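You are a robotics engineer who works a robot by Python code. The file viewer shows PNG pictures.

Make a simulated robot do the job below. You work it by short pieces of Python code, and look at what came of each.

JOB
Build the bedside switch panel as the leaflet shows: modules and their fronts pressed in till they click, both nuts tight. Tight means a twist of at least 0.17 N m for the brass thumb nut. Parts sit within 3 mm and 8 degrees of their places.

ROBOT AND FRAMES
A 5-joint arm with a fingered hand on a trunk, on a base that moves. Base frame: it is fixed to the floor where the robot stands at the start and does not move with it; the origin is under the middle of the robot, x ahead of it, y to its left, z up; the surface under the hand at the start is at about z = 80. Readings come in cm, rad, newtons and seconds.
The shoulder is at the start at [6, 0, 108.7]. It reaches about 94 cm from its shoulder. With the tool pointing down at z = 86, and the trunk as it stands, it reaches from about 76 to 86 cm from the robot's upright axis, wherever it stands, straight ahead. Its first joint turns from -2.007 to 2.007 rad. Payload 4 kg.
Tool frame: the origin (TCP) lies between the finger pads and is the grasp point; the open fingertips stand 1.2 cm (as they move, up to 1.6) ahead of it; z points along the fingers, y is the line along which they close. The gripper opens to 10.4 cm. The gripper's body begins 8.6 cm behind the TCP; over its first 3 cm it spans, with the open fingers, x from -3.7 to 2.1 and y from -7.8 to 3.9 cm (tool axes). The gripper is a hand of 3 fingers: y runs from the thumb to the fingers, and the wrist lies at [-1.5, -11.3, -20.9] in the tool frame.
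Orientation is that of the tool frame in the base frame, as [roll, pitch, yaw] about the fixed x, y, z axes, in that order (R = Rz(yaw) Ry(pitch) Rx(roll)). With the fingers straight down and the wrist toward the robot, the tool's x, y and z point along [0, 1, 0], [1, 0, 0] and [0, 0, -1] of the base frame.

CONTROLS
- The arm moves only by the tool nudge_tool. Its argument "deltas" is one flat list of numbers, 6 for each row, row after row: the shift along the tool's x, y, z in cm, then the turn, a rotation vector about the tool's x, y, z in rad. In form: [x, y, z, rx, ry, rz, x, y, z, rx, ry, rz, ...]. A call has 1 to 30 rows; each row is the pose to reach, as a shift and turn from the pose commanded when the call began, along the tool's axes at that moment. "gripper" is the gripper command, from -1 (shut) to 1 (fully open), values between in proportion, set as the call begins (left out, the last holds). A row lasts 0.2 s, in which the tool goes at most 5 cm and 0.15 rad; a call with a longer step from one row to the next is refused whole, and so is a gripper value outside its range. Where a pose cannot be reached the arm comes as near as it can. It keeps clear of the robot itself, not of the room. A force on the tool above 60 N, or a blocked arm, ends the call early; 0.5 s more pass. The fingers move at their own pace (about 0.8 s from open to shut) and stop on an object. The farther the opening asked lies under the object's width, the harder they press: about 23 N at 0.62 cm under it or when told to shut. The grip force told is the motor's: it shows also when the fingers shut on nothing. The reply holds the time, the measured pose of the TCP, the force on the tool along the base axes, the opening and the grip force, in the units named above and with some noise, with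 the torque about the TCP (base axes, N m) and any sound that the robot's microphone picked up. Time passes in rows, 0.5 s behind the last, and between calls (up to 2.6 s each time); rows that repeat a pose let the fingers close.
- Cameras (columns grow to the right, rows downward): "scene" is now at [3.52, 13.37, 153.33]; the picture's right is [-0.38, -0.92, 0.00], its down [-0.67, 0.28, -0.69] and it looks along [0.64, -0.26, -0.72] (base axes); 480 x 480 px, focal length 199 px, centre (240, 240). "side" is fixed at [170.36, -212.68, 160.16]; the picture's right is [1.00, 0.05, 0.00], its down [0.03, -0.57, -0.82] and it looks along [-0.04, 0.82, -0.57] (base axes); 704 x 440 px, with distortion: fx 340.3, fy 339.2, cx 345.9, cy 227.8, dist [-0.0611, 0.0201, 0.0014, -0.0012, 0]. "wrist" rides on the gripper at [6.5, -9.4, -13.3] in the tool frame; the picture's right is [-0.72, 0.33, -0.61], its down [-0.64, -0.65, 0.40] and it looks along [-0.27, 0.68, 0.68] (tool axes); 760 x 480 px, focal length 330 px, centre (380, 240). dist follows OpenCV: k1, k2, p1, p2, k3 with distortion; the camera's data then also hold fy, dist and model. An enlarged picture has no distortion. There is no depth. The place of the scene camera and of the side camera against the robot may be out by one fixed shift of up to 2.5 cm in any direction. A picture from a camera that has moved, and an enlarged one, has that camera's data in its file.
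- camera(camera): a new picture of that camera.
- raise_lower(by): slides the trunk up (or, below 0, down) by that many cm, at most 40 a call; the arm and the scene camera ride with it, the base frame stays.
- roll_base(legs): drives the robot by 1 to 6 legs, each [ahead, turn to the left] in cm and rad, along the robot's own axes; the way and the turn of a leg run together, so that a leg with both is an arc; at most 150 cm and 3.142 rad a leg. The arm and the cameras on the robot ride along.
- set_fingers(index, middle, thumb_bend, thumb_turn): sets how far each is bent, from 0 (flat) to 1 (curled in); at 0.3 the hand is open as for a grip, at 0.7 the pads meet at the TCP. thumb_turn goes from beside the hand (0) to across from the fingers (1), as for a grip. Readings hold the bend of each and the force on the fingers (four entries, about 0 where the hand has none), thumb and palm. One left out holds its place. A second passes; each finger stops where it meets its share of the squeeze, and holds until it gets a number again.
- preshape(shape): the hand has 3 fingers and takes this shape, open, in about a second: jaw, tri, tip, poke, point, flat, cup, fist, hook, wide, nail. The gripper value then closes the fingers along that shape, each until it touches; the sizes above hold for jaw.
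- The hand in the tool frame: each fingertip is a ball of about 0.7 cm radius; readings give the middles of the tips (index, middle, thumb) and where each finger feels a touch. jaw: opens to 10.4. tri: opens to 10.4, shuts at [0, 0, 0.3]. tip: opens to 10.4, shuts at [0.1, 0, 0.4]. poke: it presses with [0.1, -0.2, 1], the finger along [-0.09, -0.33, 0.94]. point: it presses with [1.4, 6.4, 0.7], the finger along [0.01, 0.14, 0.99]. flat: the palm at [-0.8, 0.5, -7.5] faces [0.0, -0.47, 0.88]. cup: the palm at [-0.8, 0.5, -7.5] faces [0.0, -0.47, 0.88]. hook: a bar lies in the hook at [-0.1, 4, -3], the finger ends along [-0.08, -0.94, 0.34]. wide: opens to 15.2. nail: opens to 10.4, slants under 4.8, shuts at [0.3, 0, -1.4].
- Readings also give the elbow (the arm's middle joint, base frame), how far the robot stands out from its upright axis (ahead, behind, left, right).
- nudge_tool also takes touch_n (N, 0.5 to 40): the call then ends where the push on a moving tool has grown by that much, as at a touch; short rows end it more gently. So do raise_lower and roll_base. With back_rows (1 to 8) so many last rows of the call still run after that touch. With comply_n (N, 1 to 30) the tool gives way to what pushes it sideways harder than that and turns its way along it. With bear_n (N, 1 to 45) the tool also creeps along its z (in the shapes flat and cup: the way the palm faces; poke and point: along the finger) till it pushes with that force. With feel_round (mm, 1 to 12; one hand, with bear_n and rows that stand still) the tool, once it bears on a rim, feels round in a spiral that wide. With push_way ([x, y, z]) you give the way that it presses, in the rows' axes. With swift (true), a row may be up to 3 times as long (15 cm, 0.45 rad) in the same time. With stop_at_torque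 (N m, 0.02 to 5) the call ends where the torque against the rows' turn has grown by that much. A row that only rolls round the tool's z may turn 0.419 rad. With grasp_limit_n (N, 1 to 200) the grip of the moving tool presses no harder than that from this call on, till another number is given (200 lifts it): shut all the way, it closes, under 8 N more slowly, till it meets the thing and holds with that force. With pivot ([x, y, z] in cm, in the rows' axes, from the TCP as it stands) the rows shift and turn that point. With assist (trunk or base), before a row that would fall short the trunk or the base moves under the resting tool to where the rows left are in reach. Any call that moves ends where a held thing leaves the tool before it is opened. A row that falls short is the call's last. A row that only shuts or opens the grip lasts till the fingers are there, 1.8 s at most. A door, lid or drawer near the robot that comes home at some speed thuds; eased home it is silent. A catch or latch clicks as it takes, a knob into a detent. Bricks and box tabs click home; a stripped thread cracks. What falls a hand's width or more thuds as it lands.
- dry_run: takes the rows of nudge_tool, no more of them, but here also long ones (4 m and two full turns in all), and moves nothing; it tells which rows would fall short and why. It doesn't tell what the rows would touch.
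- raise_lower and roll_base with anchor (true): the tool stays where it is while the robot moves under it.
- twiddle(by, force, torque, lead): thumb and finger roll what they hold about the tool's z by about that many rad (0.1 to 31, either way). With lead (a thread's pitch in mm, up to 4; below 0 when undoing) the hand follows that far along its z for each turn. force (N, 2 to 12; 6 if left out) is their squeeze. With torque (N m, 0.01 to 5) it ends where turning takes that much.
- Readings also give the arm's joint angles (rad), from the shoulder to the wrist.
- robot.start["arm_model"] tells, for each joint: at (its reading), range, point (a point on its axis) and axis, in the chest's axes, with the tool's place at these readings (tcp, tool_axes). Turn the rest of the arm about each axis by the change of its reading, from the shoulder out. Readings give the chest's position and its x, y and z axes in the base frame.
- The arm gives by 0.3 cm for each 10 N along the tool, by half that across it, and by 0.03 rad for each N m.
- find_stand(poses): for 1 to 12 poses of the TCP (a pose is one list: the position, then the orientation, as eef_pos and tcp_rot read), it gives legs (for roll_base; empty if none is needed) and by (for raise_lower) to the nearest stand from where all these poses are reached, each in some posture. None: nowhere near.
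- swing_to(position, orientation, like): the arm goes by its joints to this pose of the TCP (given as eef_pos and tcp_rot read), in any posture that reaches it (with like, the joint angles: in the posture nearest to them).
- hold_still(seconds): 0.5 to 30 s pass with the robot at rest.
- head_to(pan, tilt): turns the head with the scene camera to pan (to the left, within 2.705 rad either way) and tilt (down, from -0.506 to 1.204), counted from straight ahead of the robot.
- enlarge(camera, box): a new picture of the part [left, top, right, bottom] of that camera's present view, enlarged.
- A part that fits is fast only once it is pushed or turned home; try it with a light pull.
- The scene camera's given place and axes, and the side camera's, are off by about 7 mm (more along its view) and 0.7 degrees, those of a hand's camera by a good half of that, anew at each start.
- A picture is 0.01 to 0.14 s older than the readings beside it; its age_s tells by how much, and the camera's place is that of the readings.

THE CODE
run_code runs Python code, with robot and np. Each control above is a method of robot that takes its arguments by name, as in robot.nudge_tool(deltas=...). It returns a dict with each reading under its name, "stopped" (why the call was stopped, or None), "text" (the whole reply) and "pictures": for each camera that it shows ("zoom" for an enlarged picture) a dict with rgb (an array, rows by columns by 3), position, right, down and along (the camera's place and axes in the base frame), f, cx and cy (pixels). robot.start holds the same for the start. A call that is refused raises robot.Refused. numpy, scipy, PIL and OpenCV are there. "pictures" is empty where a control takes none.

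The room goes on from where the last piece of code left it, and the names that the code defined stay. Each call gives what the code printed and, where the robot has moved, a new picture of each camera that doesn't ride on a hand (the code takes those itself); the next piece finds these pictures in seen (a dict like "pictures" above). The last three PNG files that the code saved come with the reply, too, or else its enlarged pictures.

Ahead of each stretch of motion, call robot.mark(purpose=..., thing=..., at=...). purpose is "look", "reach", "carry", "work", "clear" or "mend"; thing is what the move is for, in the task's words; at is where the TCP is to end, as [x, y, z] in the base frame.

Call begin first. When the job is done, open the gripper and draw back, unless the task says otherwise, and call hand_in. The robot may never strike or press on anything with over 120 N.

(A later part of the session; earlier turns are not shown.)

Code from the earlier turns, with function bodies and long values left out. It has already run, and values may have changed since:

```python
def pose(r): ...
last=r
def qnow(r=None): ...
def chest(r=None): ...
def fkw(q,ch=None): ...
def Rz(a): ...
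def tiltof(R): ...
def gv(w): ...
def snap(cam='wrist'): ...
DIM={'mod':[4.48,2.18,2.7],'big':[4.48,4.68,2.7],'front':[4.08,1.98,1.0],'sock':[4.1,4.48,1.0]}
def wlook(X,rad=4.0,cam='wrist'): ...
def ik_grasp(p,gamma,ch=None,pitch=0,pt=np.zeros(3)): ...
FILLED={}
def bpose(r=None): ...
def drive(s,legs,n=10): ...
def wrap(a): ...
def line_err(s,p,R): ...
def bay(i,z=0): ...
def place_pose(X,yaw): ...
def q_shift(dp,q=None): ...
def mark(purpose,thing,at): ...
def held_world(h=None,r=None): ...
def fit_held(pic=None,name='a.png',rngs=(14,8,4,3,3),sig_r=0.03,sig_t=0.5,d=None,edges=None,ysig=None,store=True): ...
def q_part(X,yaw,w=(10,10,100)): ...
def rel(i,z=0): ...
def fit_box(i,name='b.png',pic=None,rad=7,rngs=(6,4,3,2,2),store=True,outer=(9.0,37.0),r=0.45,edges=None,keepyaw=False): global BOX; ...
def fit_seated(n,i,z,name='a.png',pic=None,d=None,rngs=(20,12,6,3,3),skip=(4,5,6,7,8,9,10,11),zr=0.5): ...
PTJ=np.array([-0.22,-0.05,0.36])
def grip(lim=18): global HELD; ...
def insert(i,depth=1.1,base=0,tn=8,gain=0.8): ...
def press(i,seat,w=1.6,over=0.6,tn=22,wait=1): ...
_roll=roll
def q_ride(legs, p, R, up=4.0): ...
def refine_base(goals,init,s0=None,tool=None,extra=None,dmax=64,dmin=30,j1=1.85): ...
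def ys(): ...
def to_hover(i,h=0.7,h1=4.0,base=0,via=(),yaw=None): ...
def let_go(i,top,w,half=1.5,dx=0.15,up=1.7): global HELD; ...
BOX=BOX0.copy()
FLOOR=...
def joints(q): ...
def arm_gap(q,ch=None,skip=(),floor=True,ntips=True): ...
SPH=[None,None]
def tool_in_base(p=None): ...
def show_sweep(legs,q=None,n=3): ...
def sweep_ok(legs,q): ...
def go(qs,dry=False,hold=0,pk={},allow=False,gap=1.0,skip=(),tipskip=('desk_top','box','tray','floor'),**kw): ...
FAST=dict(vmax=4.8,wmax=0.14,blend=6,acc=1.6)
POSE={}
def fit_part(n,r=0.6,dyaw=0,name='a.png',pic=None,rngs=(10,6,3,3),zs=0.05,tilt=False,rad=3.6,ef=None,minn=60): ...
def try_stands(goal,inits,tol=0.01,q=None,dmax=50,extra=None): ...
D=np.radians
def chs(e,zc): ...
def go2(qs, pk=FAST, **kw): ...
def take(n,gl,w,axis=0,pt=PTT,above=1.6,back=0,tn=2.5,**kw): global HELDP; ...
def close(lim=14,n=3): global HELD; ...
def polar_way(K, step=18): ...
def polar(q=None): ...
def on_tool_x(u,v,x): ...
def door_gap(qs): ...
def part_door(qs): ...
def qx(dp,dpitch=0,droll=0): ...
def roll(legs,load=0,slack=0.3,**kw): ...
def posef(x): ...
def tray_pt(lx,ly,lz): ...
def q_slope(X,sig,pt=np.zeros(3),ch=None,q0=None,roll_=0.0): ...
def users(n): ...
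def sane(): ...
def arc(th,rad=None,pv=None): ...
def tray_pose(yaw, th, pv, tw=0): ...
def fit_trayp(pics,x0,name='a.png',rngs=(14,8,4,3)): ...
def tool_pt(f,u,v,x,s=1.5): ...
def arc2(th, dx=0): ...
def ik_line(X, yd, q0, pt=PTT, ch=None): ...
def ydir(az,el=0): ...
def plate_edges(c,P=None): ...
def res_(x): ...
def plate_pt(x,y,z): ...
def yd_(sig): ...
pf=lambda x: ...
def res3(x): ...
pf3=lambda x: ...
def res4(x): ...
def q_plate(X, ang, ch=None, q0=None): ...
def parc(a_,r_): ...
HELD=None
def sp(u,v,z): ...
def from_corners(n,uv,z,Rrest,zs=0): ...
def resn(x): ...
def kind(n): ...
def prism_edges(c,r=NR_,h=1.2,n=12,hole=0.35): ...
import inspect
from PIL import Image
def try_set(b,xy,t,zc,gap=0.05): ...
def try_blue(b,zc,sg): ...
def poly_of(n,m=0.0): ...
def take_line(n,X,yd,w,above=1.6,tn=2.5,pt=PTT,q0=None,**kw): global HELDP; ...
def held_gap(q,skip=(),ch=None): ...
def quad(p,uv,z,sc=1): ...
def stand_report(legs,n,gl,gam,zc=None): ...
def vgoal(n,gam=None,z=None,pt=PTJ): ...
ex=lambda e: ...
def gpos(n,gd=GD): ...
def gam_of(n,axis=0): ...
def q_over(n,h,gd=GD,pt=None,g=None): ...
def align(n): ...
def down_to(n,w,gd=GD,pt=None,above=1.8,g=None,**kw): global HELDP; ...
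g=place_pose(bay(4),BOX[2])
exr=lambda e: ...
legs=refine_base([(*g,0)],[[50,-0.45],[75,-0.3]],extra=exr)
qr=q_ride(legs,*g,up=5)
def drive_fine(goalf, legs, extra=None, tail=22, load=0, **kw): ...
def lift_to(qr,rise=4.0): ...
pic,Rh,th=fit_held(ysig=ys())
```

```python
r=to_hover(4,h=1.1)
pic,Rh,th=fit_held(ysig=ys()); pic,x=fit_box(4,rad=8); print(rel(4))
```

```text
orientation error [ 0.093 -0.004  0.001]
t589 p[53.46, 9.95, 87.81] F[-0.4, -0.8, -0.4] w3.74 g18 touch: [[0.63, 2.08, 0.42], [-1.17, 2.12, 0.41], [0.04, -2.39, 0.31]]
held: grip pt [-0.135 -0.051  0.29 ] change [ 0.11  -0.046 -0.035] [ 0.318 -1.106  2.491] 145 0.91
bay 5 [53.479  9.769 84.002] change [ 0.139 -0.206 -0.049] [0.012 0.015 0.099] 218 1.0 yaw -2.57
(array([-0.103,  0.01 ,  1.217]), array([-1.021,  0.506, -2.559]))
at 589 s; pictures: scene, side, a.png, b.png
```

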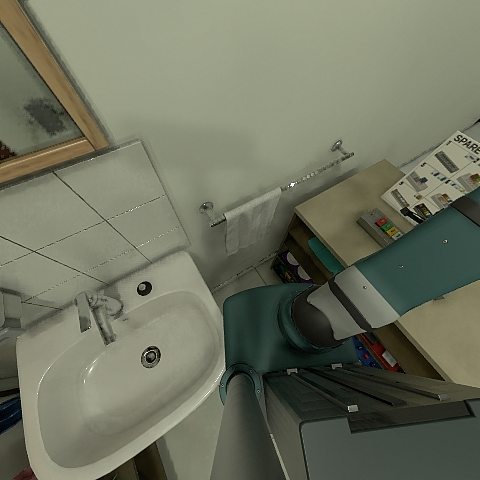

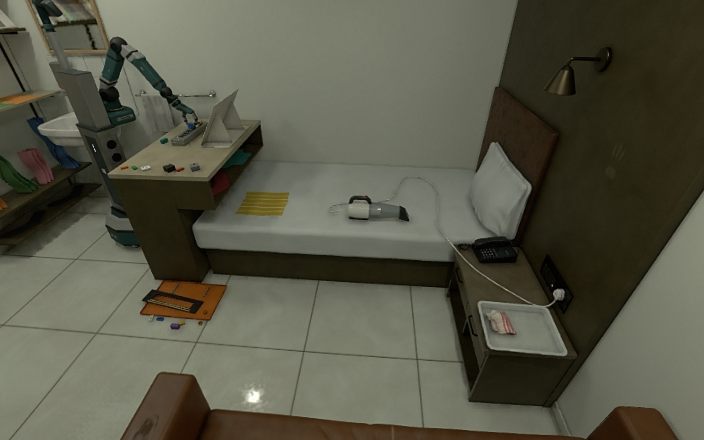

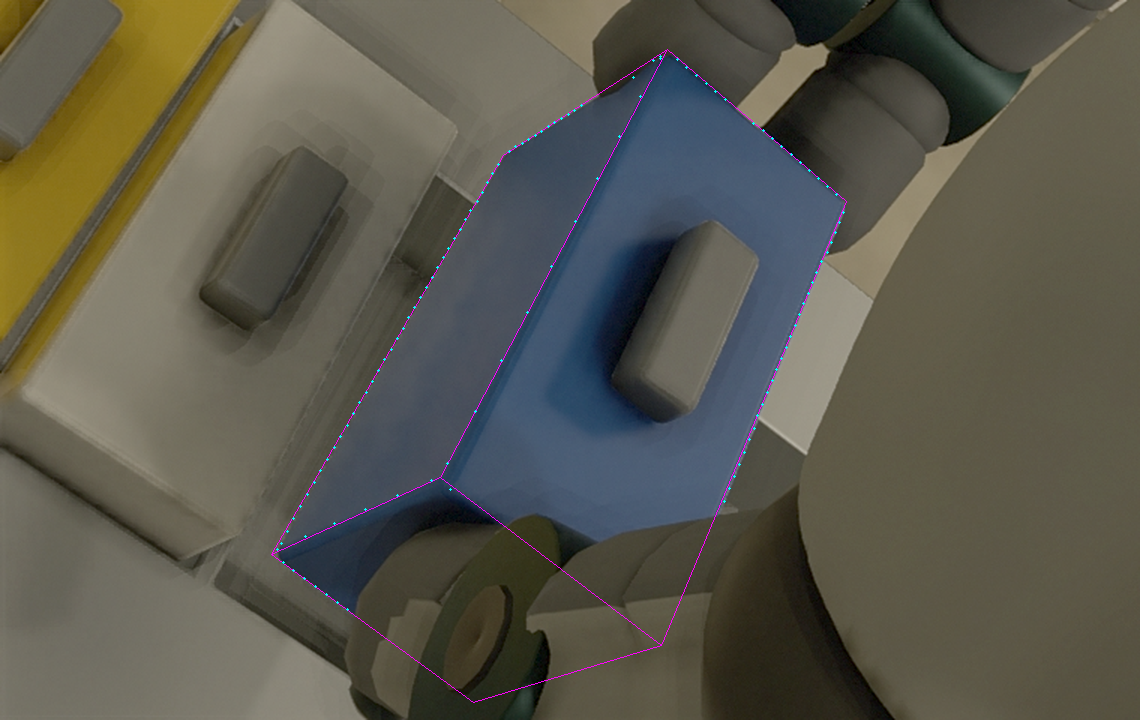

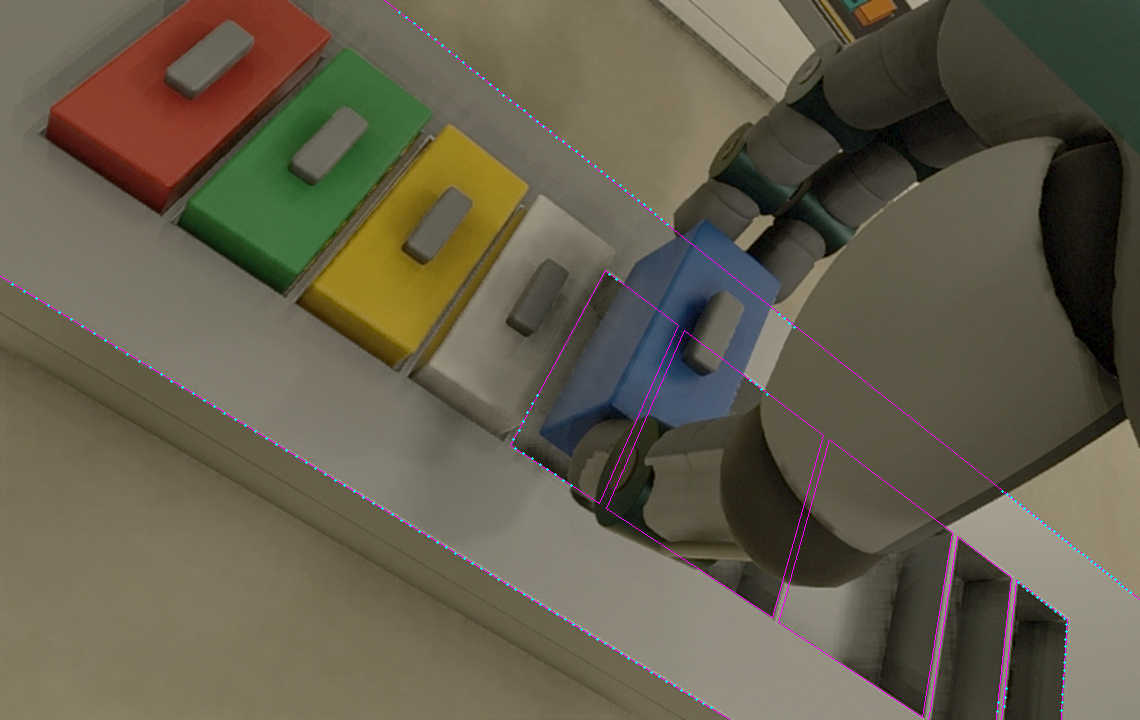

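```python
for k in range(3):
    pic=wlook(held_world()[1]+[0,0,1.6],3.6+0.3*k)
    pic,Rh,th=fit_held(pic=pic,ysig=ys(),sig_r=0.1,rngs=(8,4,3,2,2)); print(rel(4))
print(q_part(bay(4,1.1),BOX[2])[1], last['fingertips'], last['touch'])
```

```text
held: grip pt [-0.133 -0.053  0.286] change [ 0.002 -0.002 -0.003] [0.044 0.037 0.052] 145 0.92
(array([-0.106,  0.014,  1.221]), array([-0.985,  0.551, -2.61 ]))
held: grip pt [-0.133 -0.052  0.285] change [-0.001  0.    -0.001] [ 0.028 -0.003 -0.018] 144 0.97
(array([-0.107,  0.013,  1.221]), array([-0.988,  0.579, -2.591]))
held: grip pt [-0.137 -0.052  0.289] change [-0.003  0.001  0.003] [-0.069  0.007 -0.047] 144 0.99
(array([-0.104,  0.01 ,  1.218]), array([-0.981,  0.509, -2.545]))
[-2.788  0.157 -0.019] [[0.56, 2.45, 0.39], [-1.2, 2.55, 0.4], [0.14, -2.88, 0.28]] [[0.63, 2.08, 0.42], [-1.17, 2.12, 0.41], [0.04, -2.39, 0.31]]
at 589 s; pictures: a.png
```

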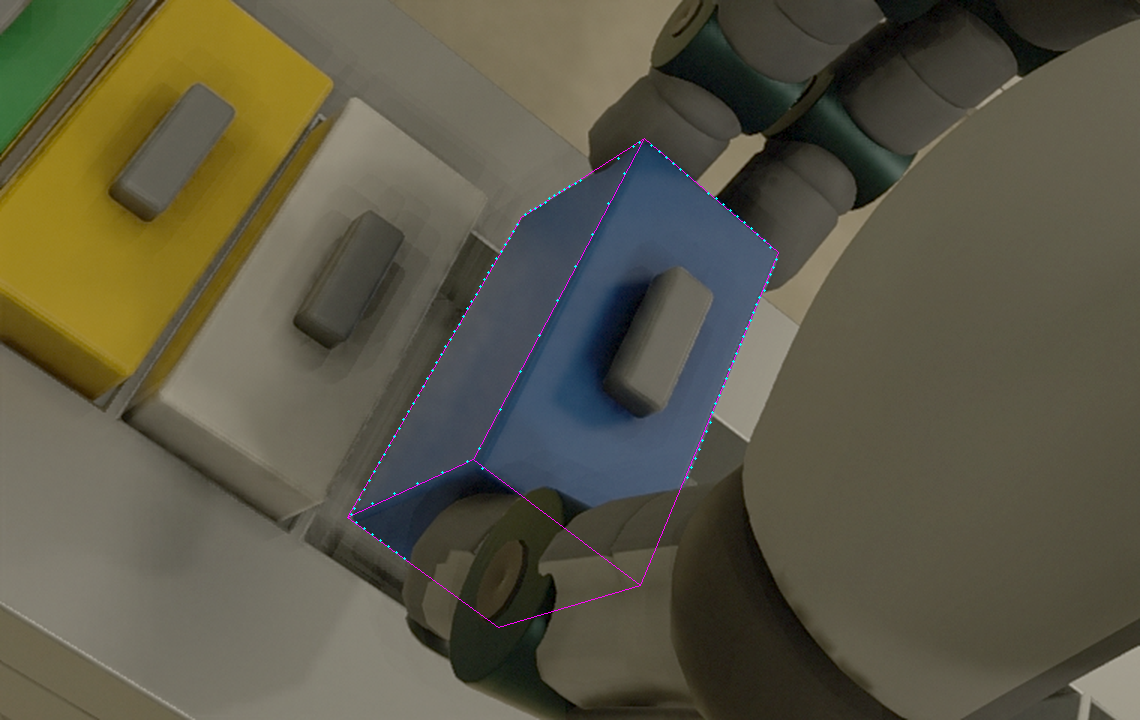

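```python
mark('work','blue module',bay(4,1.4))
qb,er=q_part(bay(4,0.45),BOX[2],w=(10,10,30)); print(er)
r=go([qb],pk=dict(vmax=0.5,vend=0.3,acc=0.3),hold=1,gap=0.3)
pic,Rh,th=fit_held(ysig=ys()); pic,x=fit_box(4,rad=8); print(rel(4))
```

```text
[-2.667  0.145 -0.2  ]
t590 p[53.47, 10.12, 87.02] F[-0.7, -0.4, -0.1] w3.74 g18 touch: [[0.63, 2.07, 0.4], [-1.2, 2.11, 0.42], [0.0, -2.39, 0.3]]
held: grip pt [-0.171 -0.051  0.275] change [-0.035  0.001 -0.014] [ 0.263 -0.122 -0.933] 145 0.94
bay 5 [53.402  9.848 83.935] change [-0.077  0.079 -0.067] [0.02  0.001 0.239] 240 1.0 yaw -2.33
(array([-0.003, -0.01 ,  0.515]), array([-2.716,  0.348,  0.661]))
at 590 s; pictures: scene, side, a.png, b.png
```

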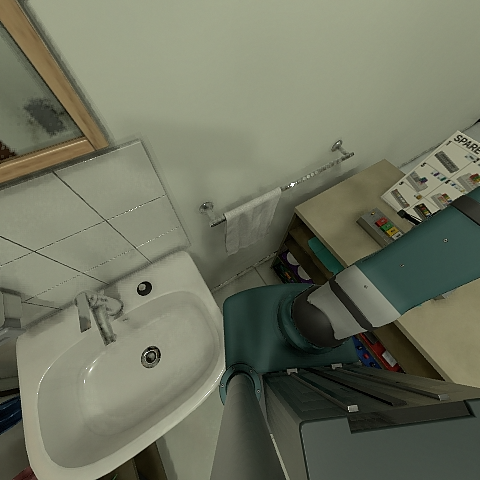

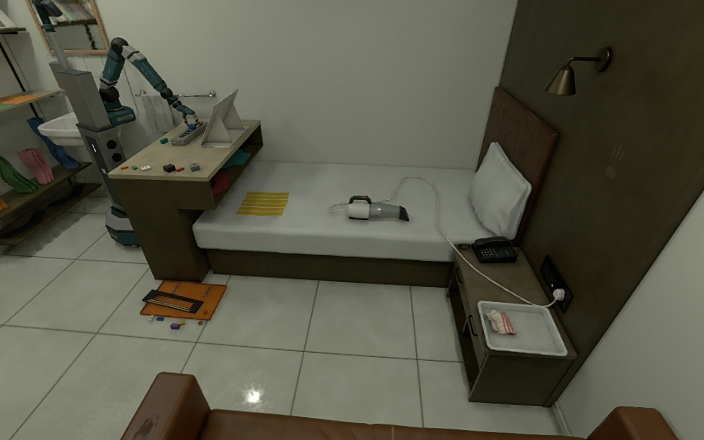

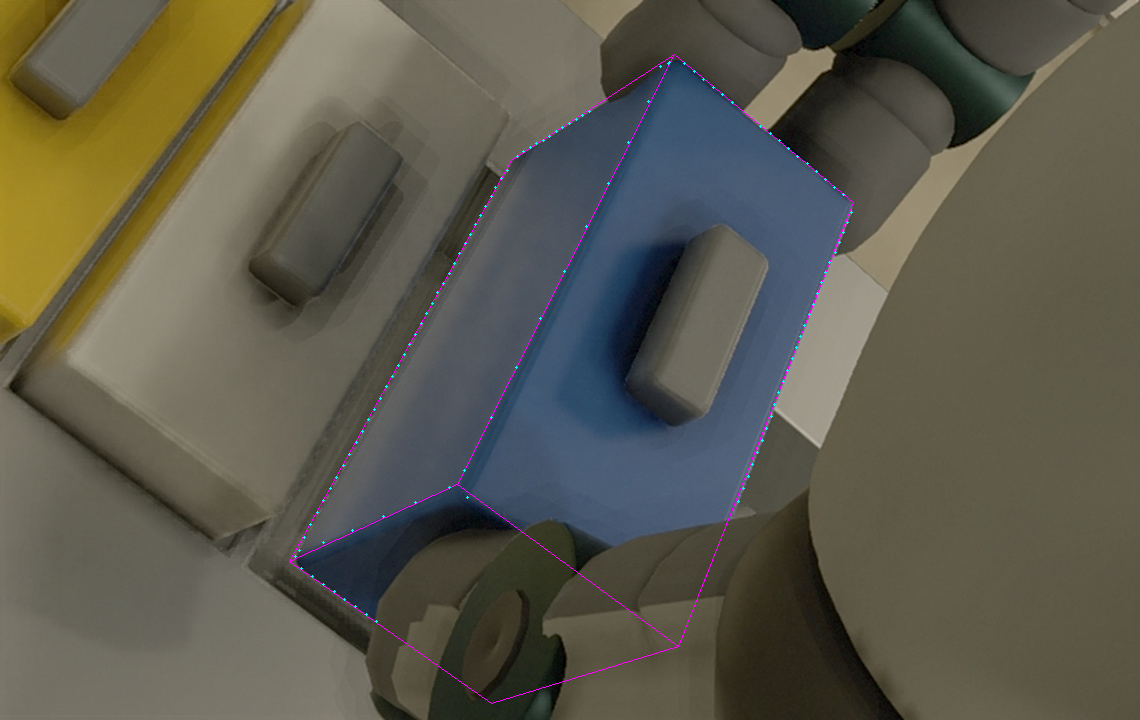

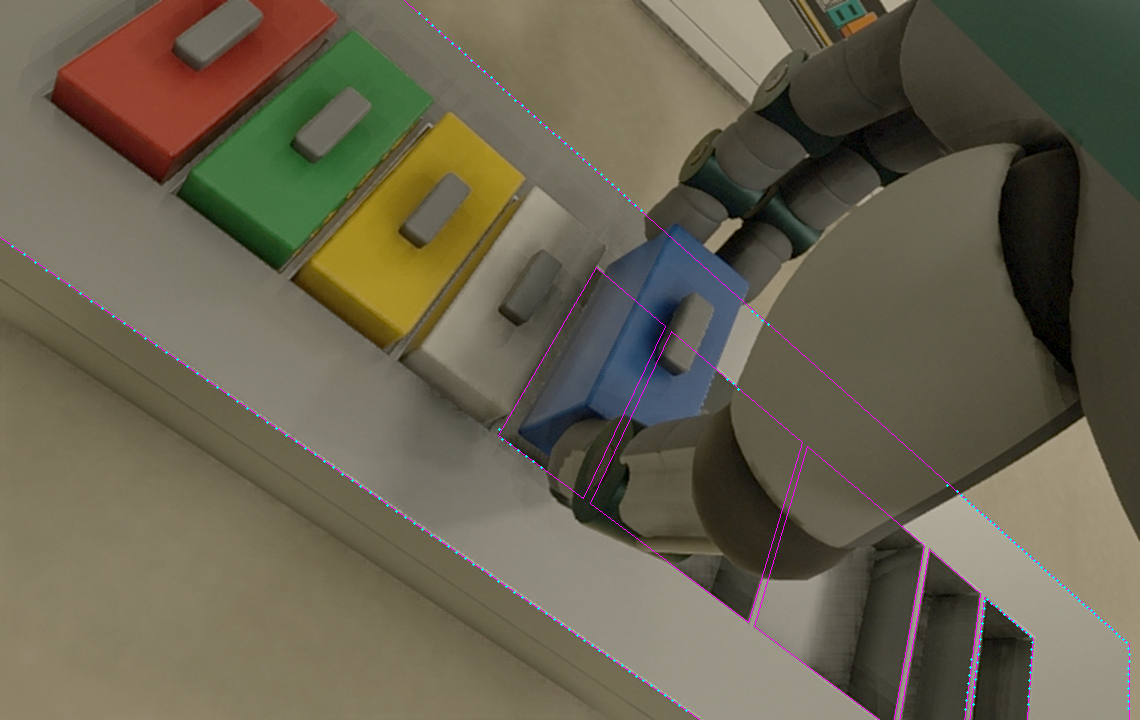

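```python
dep=insert(4,gain=.95); print(dep)
Image.fromarray(wlook(bay(4,1.5),5)['rgb']).save('a.png')
```

```text
t592 p[53.47, 10.13, 85.48] F[1.5, -0.3, 3.0] w3.76 g18 touch: [[0.55, 2.04, 0.44], [-1.16, 2.05, 0.38], [-0.02, -2.36, 0.37]]
   sank 1.54 of 1.62
1.0248361628938625
at 592 s; pictures: scene, side, a.png
```

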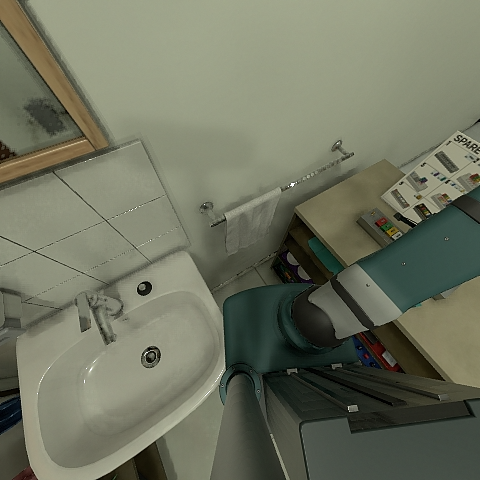

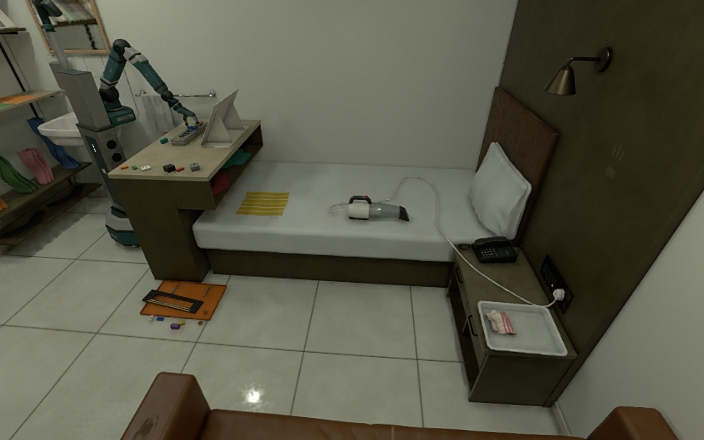

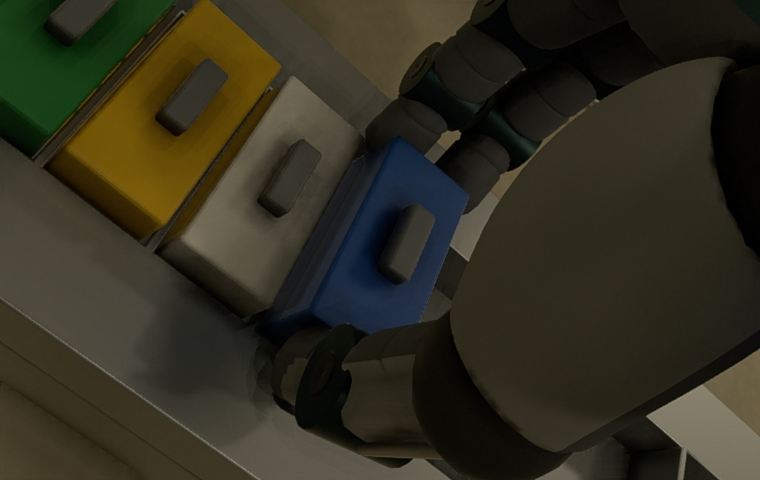

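```python
r=let_go(4,2.7-dep,5.6)
r=press(4,0.95); print(r.get('heard'),r['stopped'])
print(r['text'][:900])
```

```text
t593 p[53.51, 10.19, 87.21] F[-0.3, -0.1, 0.3] w5.66 g0
t596 p[53.75, 10.19, 86.16] F[-2.6, -1.4, 17.8] w1.50 g0 touch: [[0.82, 1.49, 1.21], [-0.97, 1.31, 1.18], [0.26, -1.92, 1.21]] heard: snap
   forces [3.2, 2.1, 0.1, 0.1, 13.0, 0.0]
snap None
clock: 595.7
eef_pos: [53.75, 10.19, 86.16]
tcp_rot: [-3.138, -0.003, 1.53]
contact_force: [-2.6, -1.4, 17.8]
moment: [0.03, 0.15, -0.03]
width: 1.5
grasp_force: 0.2
shape: jaw
bend: [0.65, 0.63, 0.64, 1.0]
finger forces: [3.2, 2.1, 0.1, 0.1, 13.0, 0.0]
fingertips: [[0.55, 1.45, 0.38], [-1.06, 1.62, 0.38], [-0.03, -1.65, 0.3]]
touch: [[0.82, 1.49, 1.21], [-0.97, 1.31, 1.18], [0.26, -1.92, 1.21]]
joint angles: [1.121, 0.51, 0.0, 2.087, 0.0, -0.098, 0.002]
elbow: [21.07, 10.11, 135.64]
joints allow a turn about the tool's z of: [0.0, 0.0]
trunk travel left (down, up): [-59.0, 40.0]
robot x, y, heading: [-1.85, 5.41, 1.08]
stands out: [34.0, 28.6, 32.6, 52.4]
chest position: [-1.93, 5.47, 107.67]
chest axes: [[0.4706, 0.8823, 0.0008], [-0.8823, 0.4706, -0.0012], [-0.0015, -0.0002, 1.0]]
head pan, tilt: [-0.098, 1.101]
heard: snap
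stops so far: 2
at 596 s; pictures: scene, side
```

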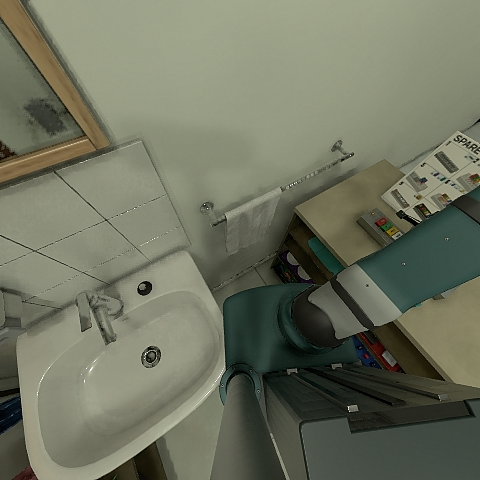

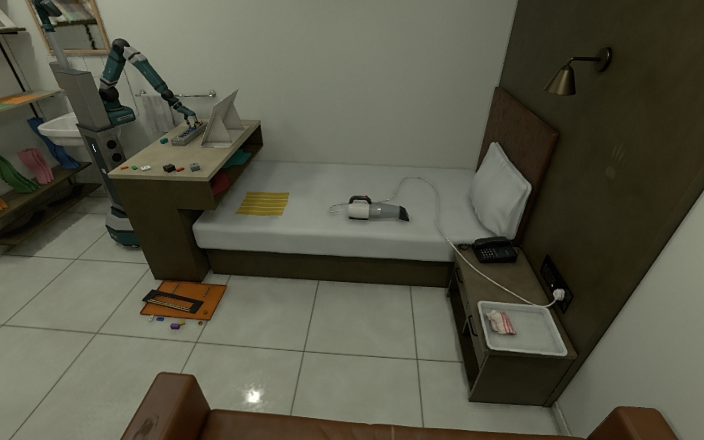

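```python
def lift_off(h=6.0,w=6.2):
    p0=pose(last)[0]; r=go([q_shift([0,0,1.0]),q_shift([0,0,h])],gripper=gv(w),pk=dict(vmax=3,vend=1.2,acc=0.8),gap=0.0,skip=('box',))
    assert pose(r)[0][2]>p0[2]+h-0.6,'lift cut short'; assert not r['stopped']; return r
FILLED[4]=('blue',1.0); mark('clear','blue module',pose(last)[0]+[0,0,6])
r=lift_off(6)
pic,x=fit_box(4,rad=9,r=0.6); z=fit_seated('blue',4,1.0); z=fit_seated('white',3,1.0,name=None)
align('black'); gK=vgoal('black',np.degrees(np.arctan2(*POSE['black'][0][[1,0],0]))); print(POSE['black'])
SPH[1]=None; legs=refine_base([(*gK,0.02)],[[-114,1.14],[-25,0.1]],tool=qnow(),dmax=66,dmin=40)
```

```text
t597 p[53.55, 10.18, 91.31] F[-0.2, 0.0, 0.3] w6.33 g0
Traceback (most recent call last):
  File "code243", line 5, in <module>
    r=lift_off(6)
  File "code243", line 3, in lift_off
    assert pose(r)[0][2]>p0[2]+h-0.6,'lift cut short'; assert not r['stopped']; return r
           ^^^^^^^^^^^^^^^^^^^^^^^^^
AssertionError: lift cut short
at 597 s; pictures: scene, side
```

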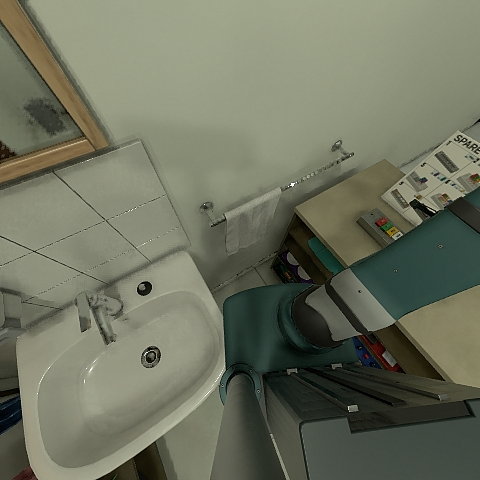

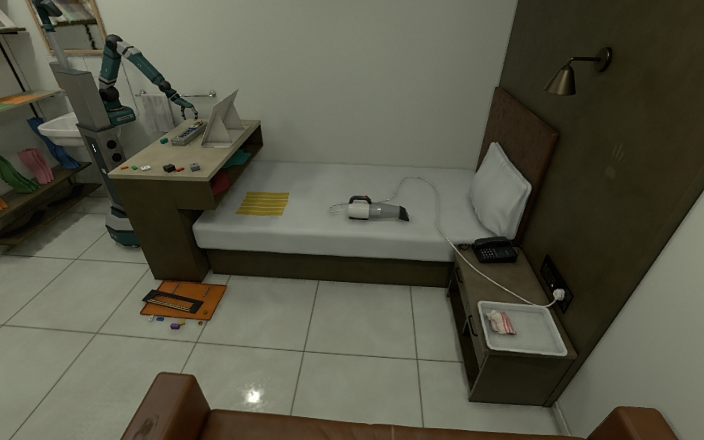

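```python
def lift_off(h=6.5,w=6.2):
    qe=q_shift([0,0,h]); pe=fkw(qe)[0]; r=go([q_shift([0,0,1.0]),qe],gripper=gv(w),pk=dict(vmax=3,vend=1.2,acc=0.8),gap=-9,skip=('box',))
    assert np.linalg.norm(pose(r)[0]-pe)<0.8,'lift cut short'; assert not r['stopped']; return r
pic,x=fit_box(4,rad=9,r=0.6); z=fit_seated('blue',4,1.0); z=fit_seated('white',3,1.0,name=None)
gK=vgoal('black',58.3); print(POSE['black'])
SPH[1]=None; legs=refine_base([(*gK,0.02)],[[-114,1.14],[-25,0.1]],tool=qnow(),dmax=66,dmin=40)
```

```text
bay 5 [53.455  9.907 83.807] change [ 0.053  0.059 -0.128] [ 0.04   0.007 -0.213] 250 0.99 yaw -2.54
blue top above box 0.93 side offset -0.07 yaw 0.1 70 0.84
white top above box 0.96 side offset -0.11 yaw 0.5 69 0.97
(array([[ 0.525, -0.851,  0.   ],
       [ 0.851,  0.525,  0.   ],
       [ 0.   ,  0.   ,  1.   ]]), array([ 64.566, -46.988,  80.03 ]))
legs [[-138.27, 1.4199], [0.0, -0.5729]] cost 160 viol -0.000 end [  26.  -118.3] 110 [(-1.1, 66.0, 53)]
at 597 s; pictures: b.png, a.png
```

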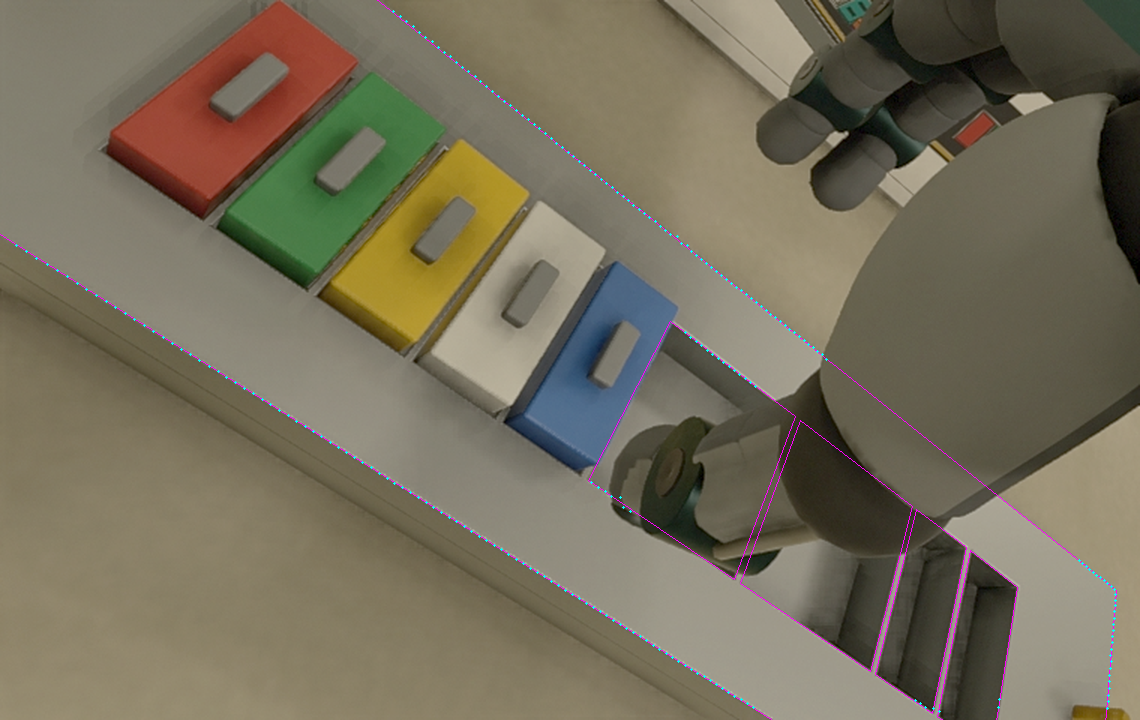

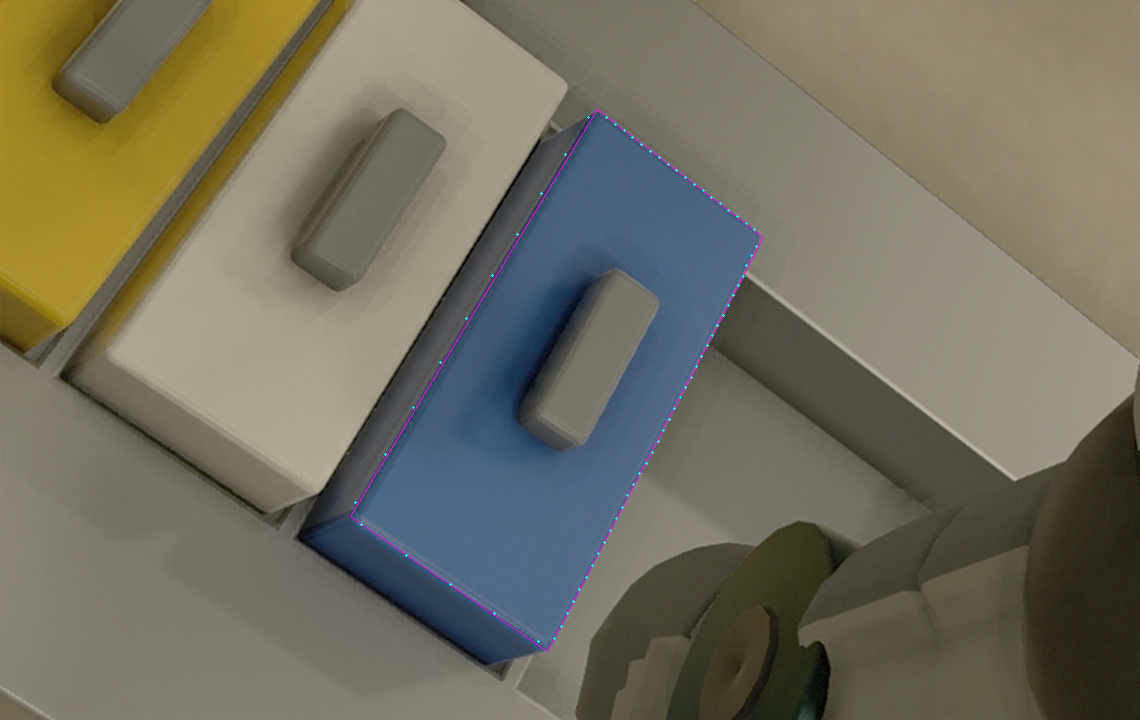

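```python
for init in ([[-138,1.42]],[[-100,1.1],[-35,-0.1]],[[-70,0.9],[-65,0.1]]):
    SPH[1]=None; l=refine_base([(*gK,0.07)],init,tool=qnow(),dmax=66.5,dmin=40)
```

```text
legs [[-135.94, 1.3971]] cost 141 viol -0.239 end [  24.2 -116.9] 142 [(-4.0, 68.9, 88)]
legs [[-124.79, 1.296], [-7.03, -1.5769]] cost 175 viol -0.000 end [  16.7 -115.6] 46 [(-4.0, 66.5, -8)]
legs [[-84.31, 0.9041], [-50.24, 0.3832]] cost 139 viol -0.209 end [  23.7 -116.9] 136 [(-4.3, 68.6, 82)]
at 597 s; pictures: none, as the robot has not moved
```

```python
FLOOR['whiteF']=(47,-85)
SPH[1]=None; legs=refine_base([(*gK,0.05)],[[-84,0.9],[-50,0.38]],tool=qnow(),dmax=66.5,dmin=40)
if legs: show_sweep(legs,qnow(),4)
```

```text
legs [[-94.6, 0.9801], [-41.72, 0.5284]] cost 143 viol -0.050 end [  26.6 -115.4] 148 [(-3.2, 67.0, 93)]
at 597 s; pictures: none, as the robot has not moved
```

```python
SPH[1]=None; legs=refine_base([(*gK,0.05)],[[-94,0.98],[-42,0.5]],tool=qnow(),dmax=67.8,dmin=40)
e=drive(bpose(),legs)[-1]; ch=(np.r_[e[:2],chest()[0][2]],Rz(e[2]))
print(ik_grasp(gpos('black'),D(58.3),ch=ch,pt=PTJ), ik_grasp(gpos('black')+[0,0,6],D(58.3),ch=ch,pt=PTJ))
print(robot.start['arm_model'] if 0 else '', np.linalg.norm(joints(np.array([0,1,0.035,0,0]))[0][3]-joints(np.array([0,1,0.035,0,0]))[0][1]))
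```

```text
legs [[-93.66, 0.979], [-42.93, 0.4449]] cost 142 viol -0.000 end [  26.1 -116.7] 144 [(-2.9, 67.8, 88)]
(array([ 1.528,  1.278,  0.686,  0.531, -0.051]), np.float64(3.0319828280808434e-14)) (array([ 1.528,  1.185,  0.696,  0.615, -0.051]), np.float64(2.1644228937308626e-14))
 69.52032238231418
at 597 s; pictures: none, as the robot has not moved
```

```python
mark('reach','black module',gpos('black'))
r=roll(legs)
qh=q_over('black',5.0); print(qh.round(2),tiltof(fkw(qh)[1]))
r=go([qh],pk=dict(FAST,vend=0.8),gripper=gv(6.2))
p=fit_part('black',r=0.8,dyaw=4,rad=4.4)
Image.fromarray(snap()['rgb']).save('b.png')
```

```text
t605 p[29.3, -62.15, 91.41] F[0.0, -0.4, -0.9] w6.32 g0 cut short: leg 1
base [  25.71 -117.44] 143.3 planned [  26.09 -116.67] 143.5 read [25.81, -117.46, 2.504]
[ 1.52  1.26  0.59  0.65 -0.05] -1.7105528365121014
t608 p[64.52, -46.88, 87.6] F[-1.0, 0.2, -0.3] w6.32 g0
black centre [ 64.646 -46.837  81.167] moved [ 0.08   0.15  -0.264] turn [-0.4] x axis az 57.9 213 0.91
at 608 s; pictures: scene, side, a.png, b.png
```

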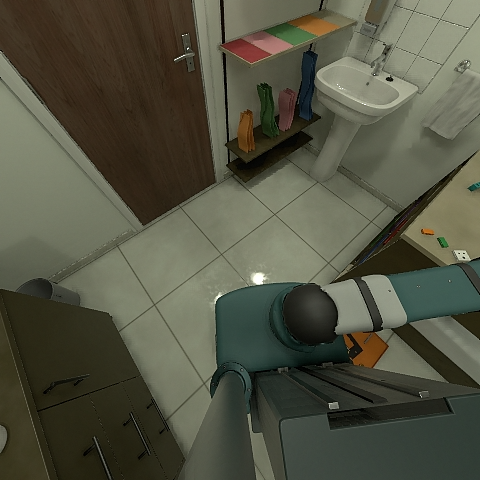

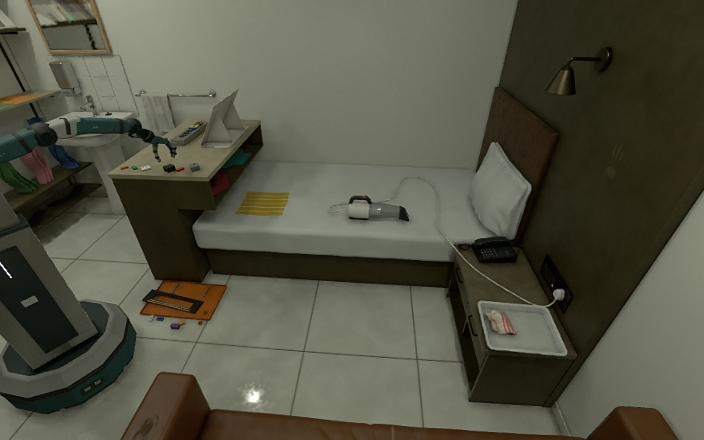

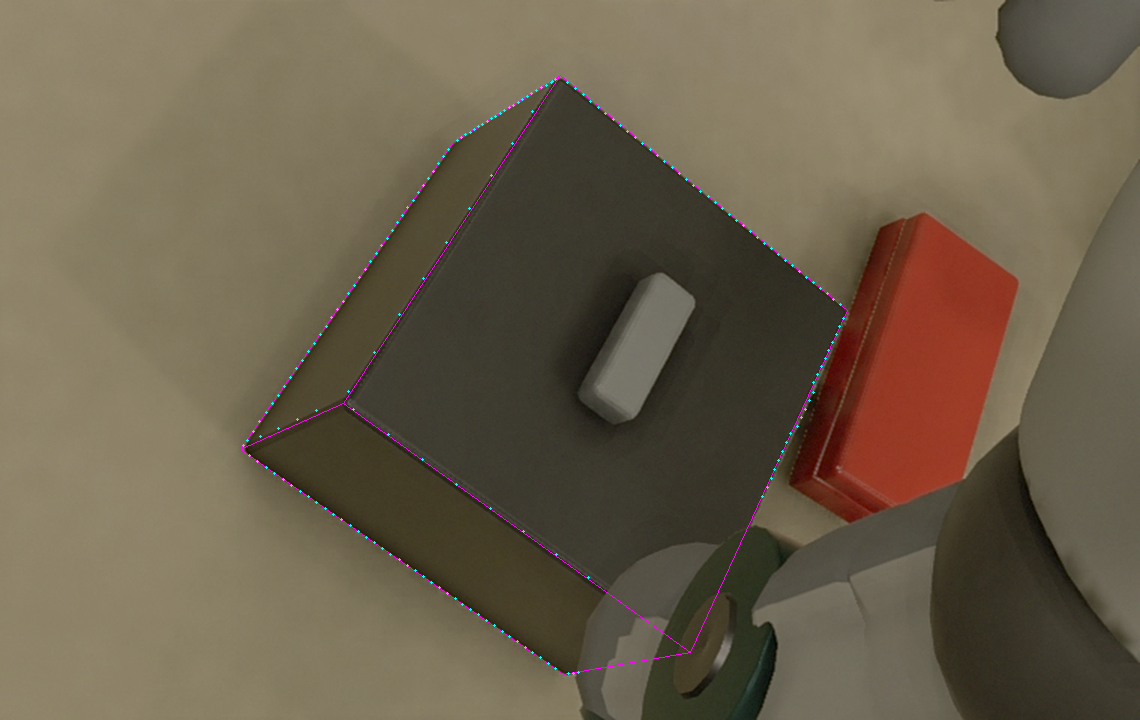

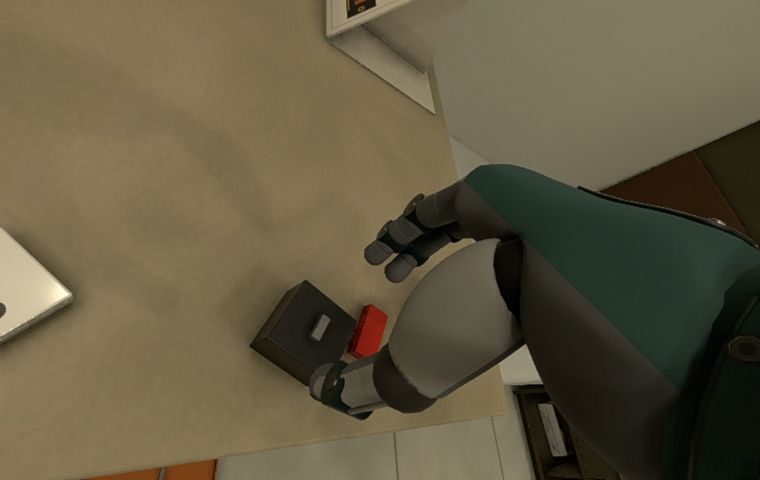

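```python
try: fit_part('redF',r=1.2,dyaw=15,name='b.png',minn=30)
except AssertionError as ex_: print(ex_)
align('black'); r=down_to('black',6.0,gap=0.5)
r=grip(18); print(r['fingertips']); POSE.pop('black')
g=place_pose(bay(6),BOX[2])
SPH[1]=None; legs=refine_base([(*g,0)],[[43,-0.44],[85,-0.85]],extra=lambda e:5*abs(wrap(e[2]-D(75))))
qr=q_ride(legs,*g,up=5); print(qr.round(2),sweep_ok(legs,qr))
```

```text
redF centre [ 70.4   -46.497  80.461] moved [ 0.1    0.303 -0.039] turn [1.7] x axis az 62.7 114 0.91
tilt -1.3
t609 p[64.49, -46.73, 82.6] F[-0.4, -0.2, 0.1] w6.03 g0
   miss [ 0.01 -0.06  0.13] [[0.58, 3.73, 0.39], [-1.08, 3.68, 0.33], [0.07, -3.76, 0.32]]
t611 p[64.49, -46.75, 82.6] F[0.02, 0.08, 0.03] w4.02 g18 touch: [[0.64, 2.07, 0.39], [-1.09, 2.07, 0.38], [0.0, -2.44, 0.27]]
   forces [6.5, 3.1, 0.0, 0.0, 9.7, 0.0]
[[0.54, 2.56, 0.4], [-1.09, 2.66, 0.37], [0.02, -2.93, 0.31]]
legs [[76.94, -0.9006], [50.28, -0.2172]] cost 132 viol -0.000 end [-4.8 -1.6] 79 [(-0.0, 45.6, 84)]
[ 1.46  0.48  1.92  0.09 -0.04] True
at 611 s; pictures: scene, side, b.png
```

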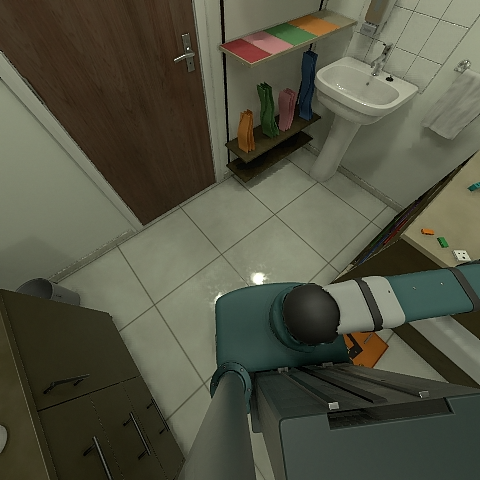

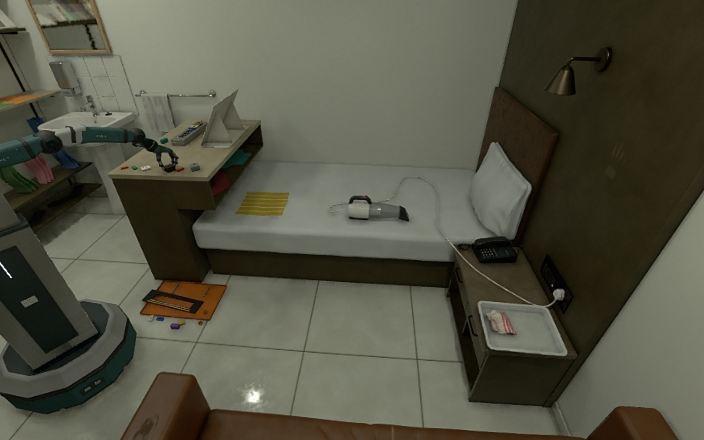

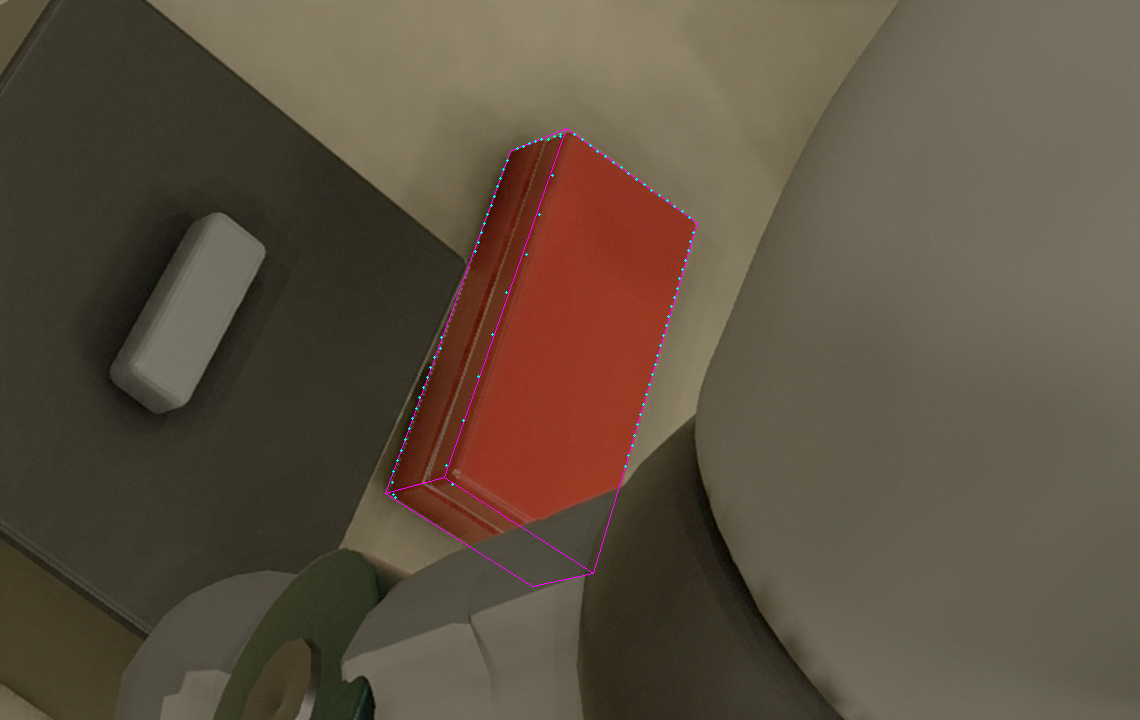

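```python
mark('carry','black module',bay(6,2.5))
r=lift_to(qr,5)
def fh(rad=None,**kw):
    Rw,tw=held_world(); d=DIM[kind(HELD['n'])]; pic=wlook(tw+Rw[:,2]*d[2]*0.55,rad or (4.6 if d[1]>4 else 3.6))
    return fit_held(pic=pic,ysig=ys(),**dict(dict(sig_r=0.06),**kw))
pic,Rh,th=fh(); print(Rh)
drive_fine(lambda:place_pose(bay(6),BOX[2]),legs)
pic,Rh,th=fh(); pic,x=fit_box(6,rad=10,r=0.8); print(q_part(bay(6,1.1),BOX[2])[1])
```

```text
t613 p[48.41, -64.01, 91.47] F[0.2, -0.1, -0.4] w3.81 g18 touch: [[0.67, 2.14, 0.42], [-1.09, 2.09, 0.35], [0.03, -2.32, 0.31]]
   forces [10.9, 7.1, 0.0, 0.0, 18.1, 0.0]
held: grip pt [-0.138 -0.028  0.421] change [0.081 0.022 0.011] [ 0.238  1.383 -0.291] 159 0.92
[[ 0.005  0.999 -0.047]
 [ 1.    -0.005  0.004]
 [ 0.004 -0.047 -0.999]]
t620 p[48.97, -14.37, 91.48] F[0.6, 0.5, -0.8] w3.81 g18 touch: [[0.73, 2.08, 0.4], [-1.17, 2.06, 0.4], [0.13, -2.49, 0.33]] cut short: leg 1
base [ -8.32 -23.64] 85.5 planned [ -7.76 -23.22] 84.8 read [-8.3, -23.6, 1.492]
legs [[24.44, -0.095]] cost 25 viol 0.000 end [-5.3  0.6] 80 [(0.0, 46.2, 86)]
t621 p[52.57, 4.5, 91.53] F[0.3, 0.8, -0.1] w3.81 g18 touch: [[0.66, 2.05, 0.4], [-1.14, 2.11, 0.39], [0.12, -2.33, 0.31]]
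base [-5.43  0.59] 80.2 planned [-5.26  0.6 ] 80.1 read [-5.53, 0.15, 1.4]
line error 0.03 deg
held: grip pt [-0.088 -0.024  0.418] change [ 0.05   0.005 -0.003] [ 0.062 -0.777  0.932] 159 1.0
bay 7 [52.916  1.153 83.89 ] change [-0.152 -0.013  0.083] [-0.018  0.014 -0.125] 261 1.0 yaw -2.67
[-1.3    0.155 -0.009]
at 621 s; pictures: scene, side, a.png, b.png
```

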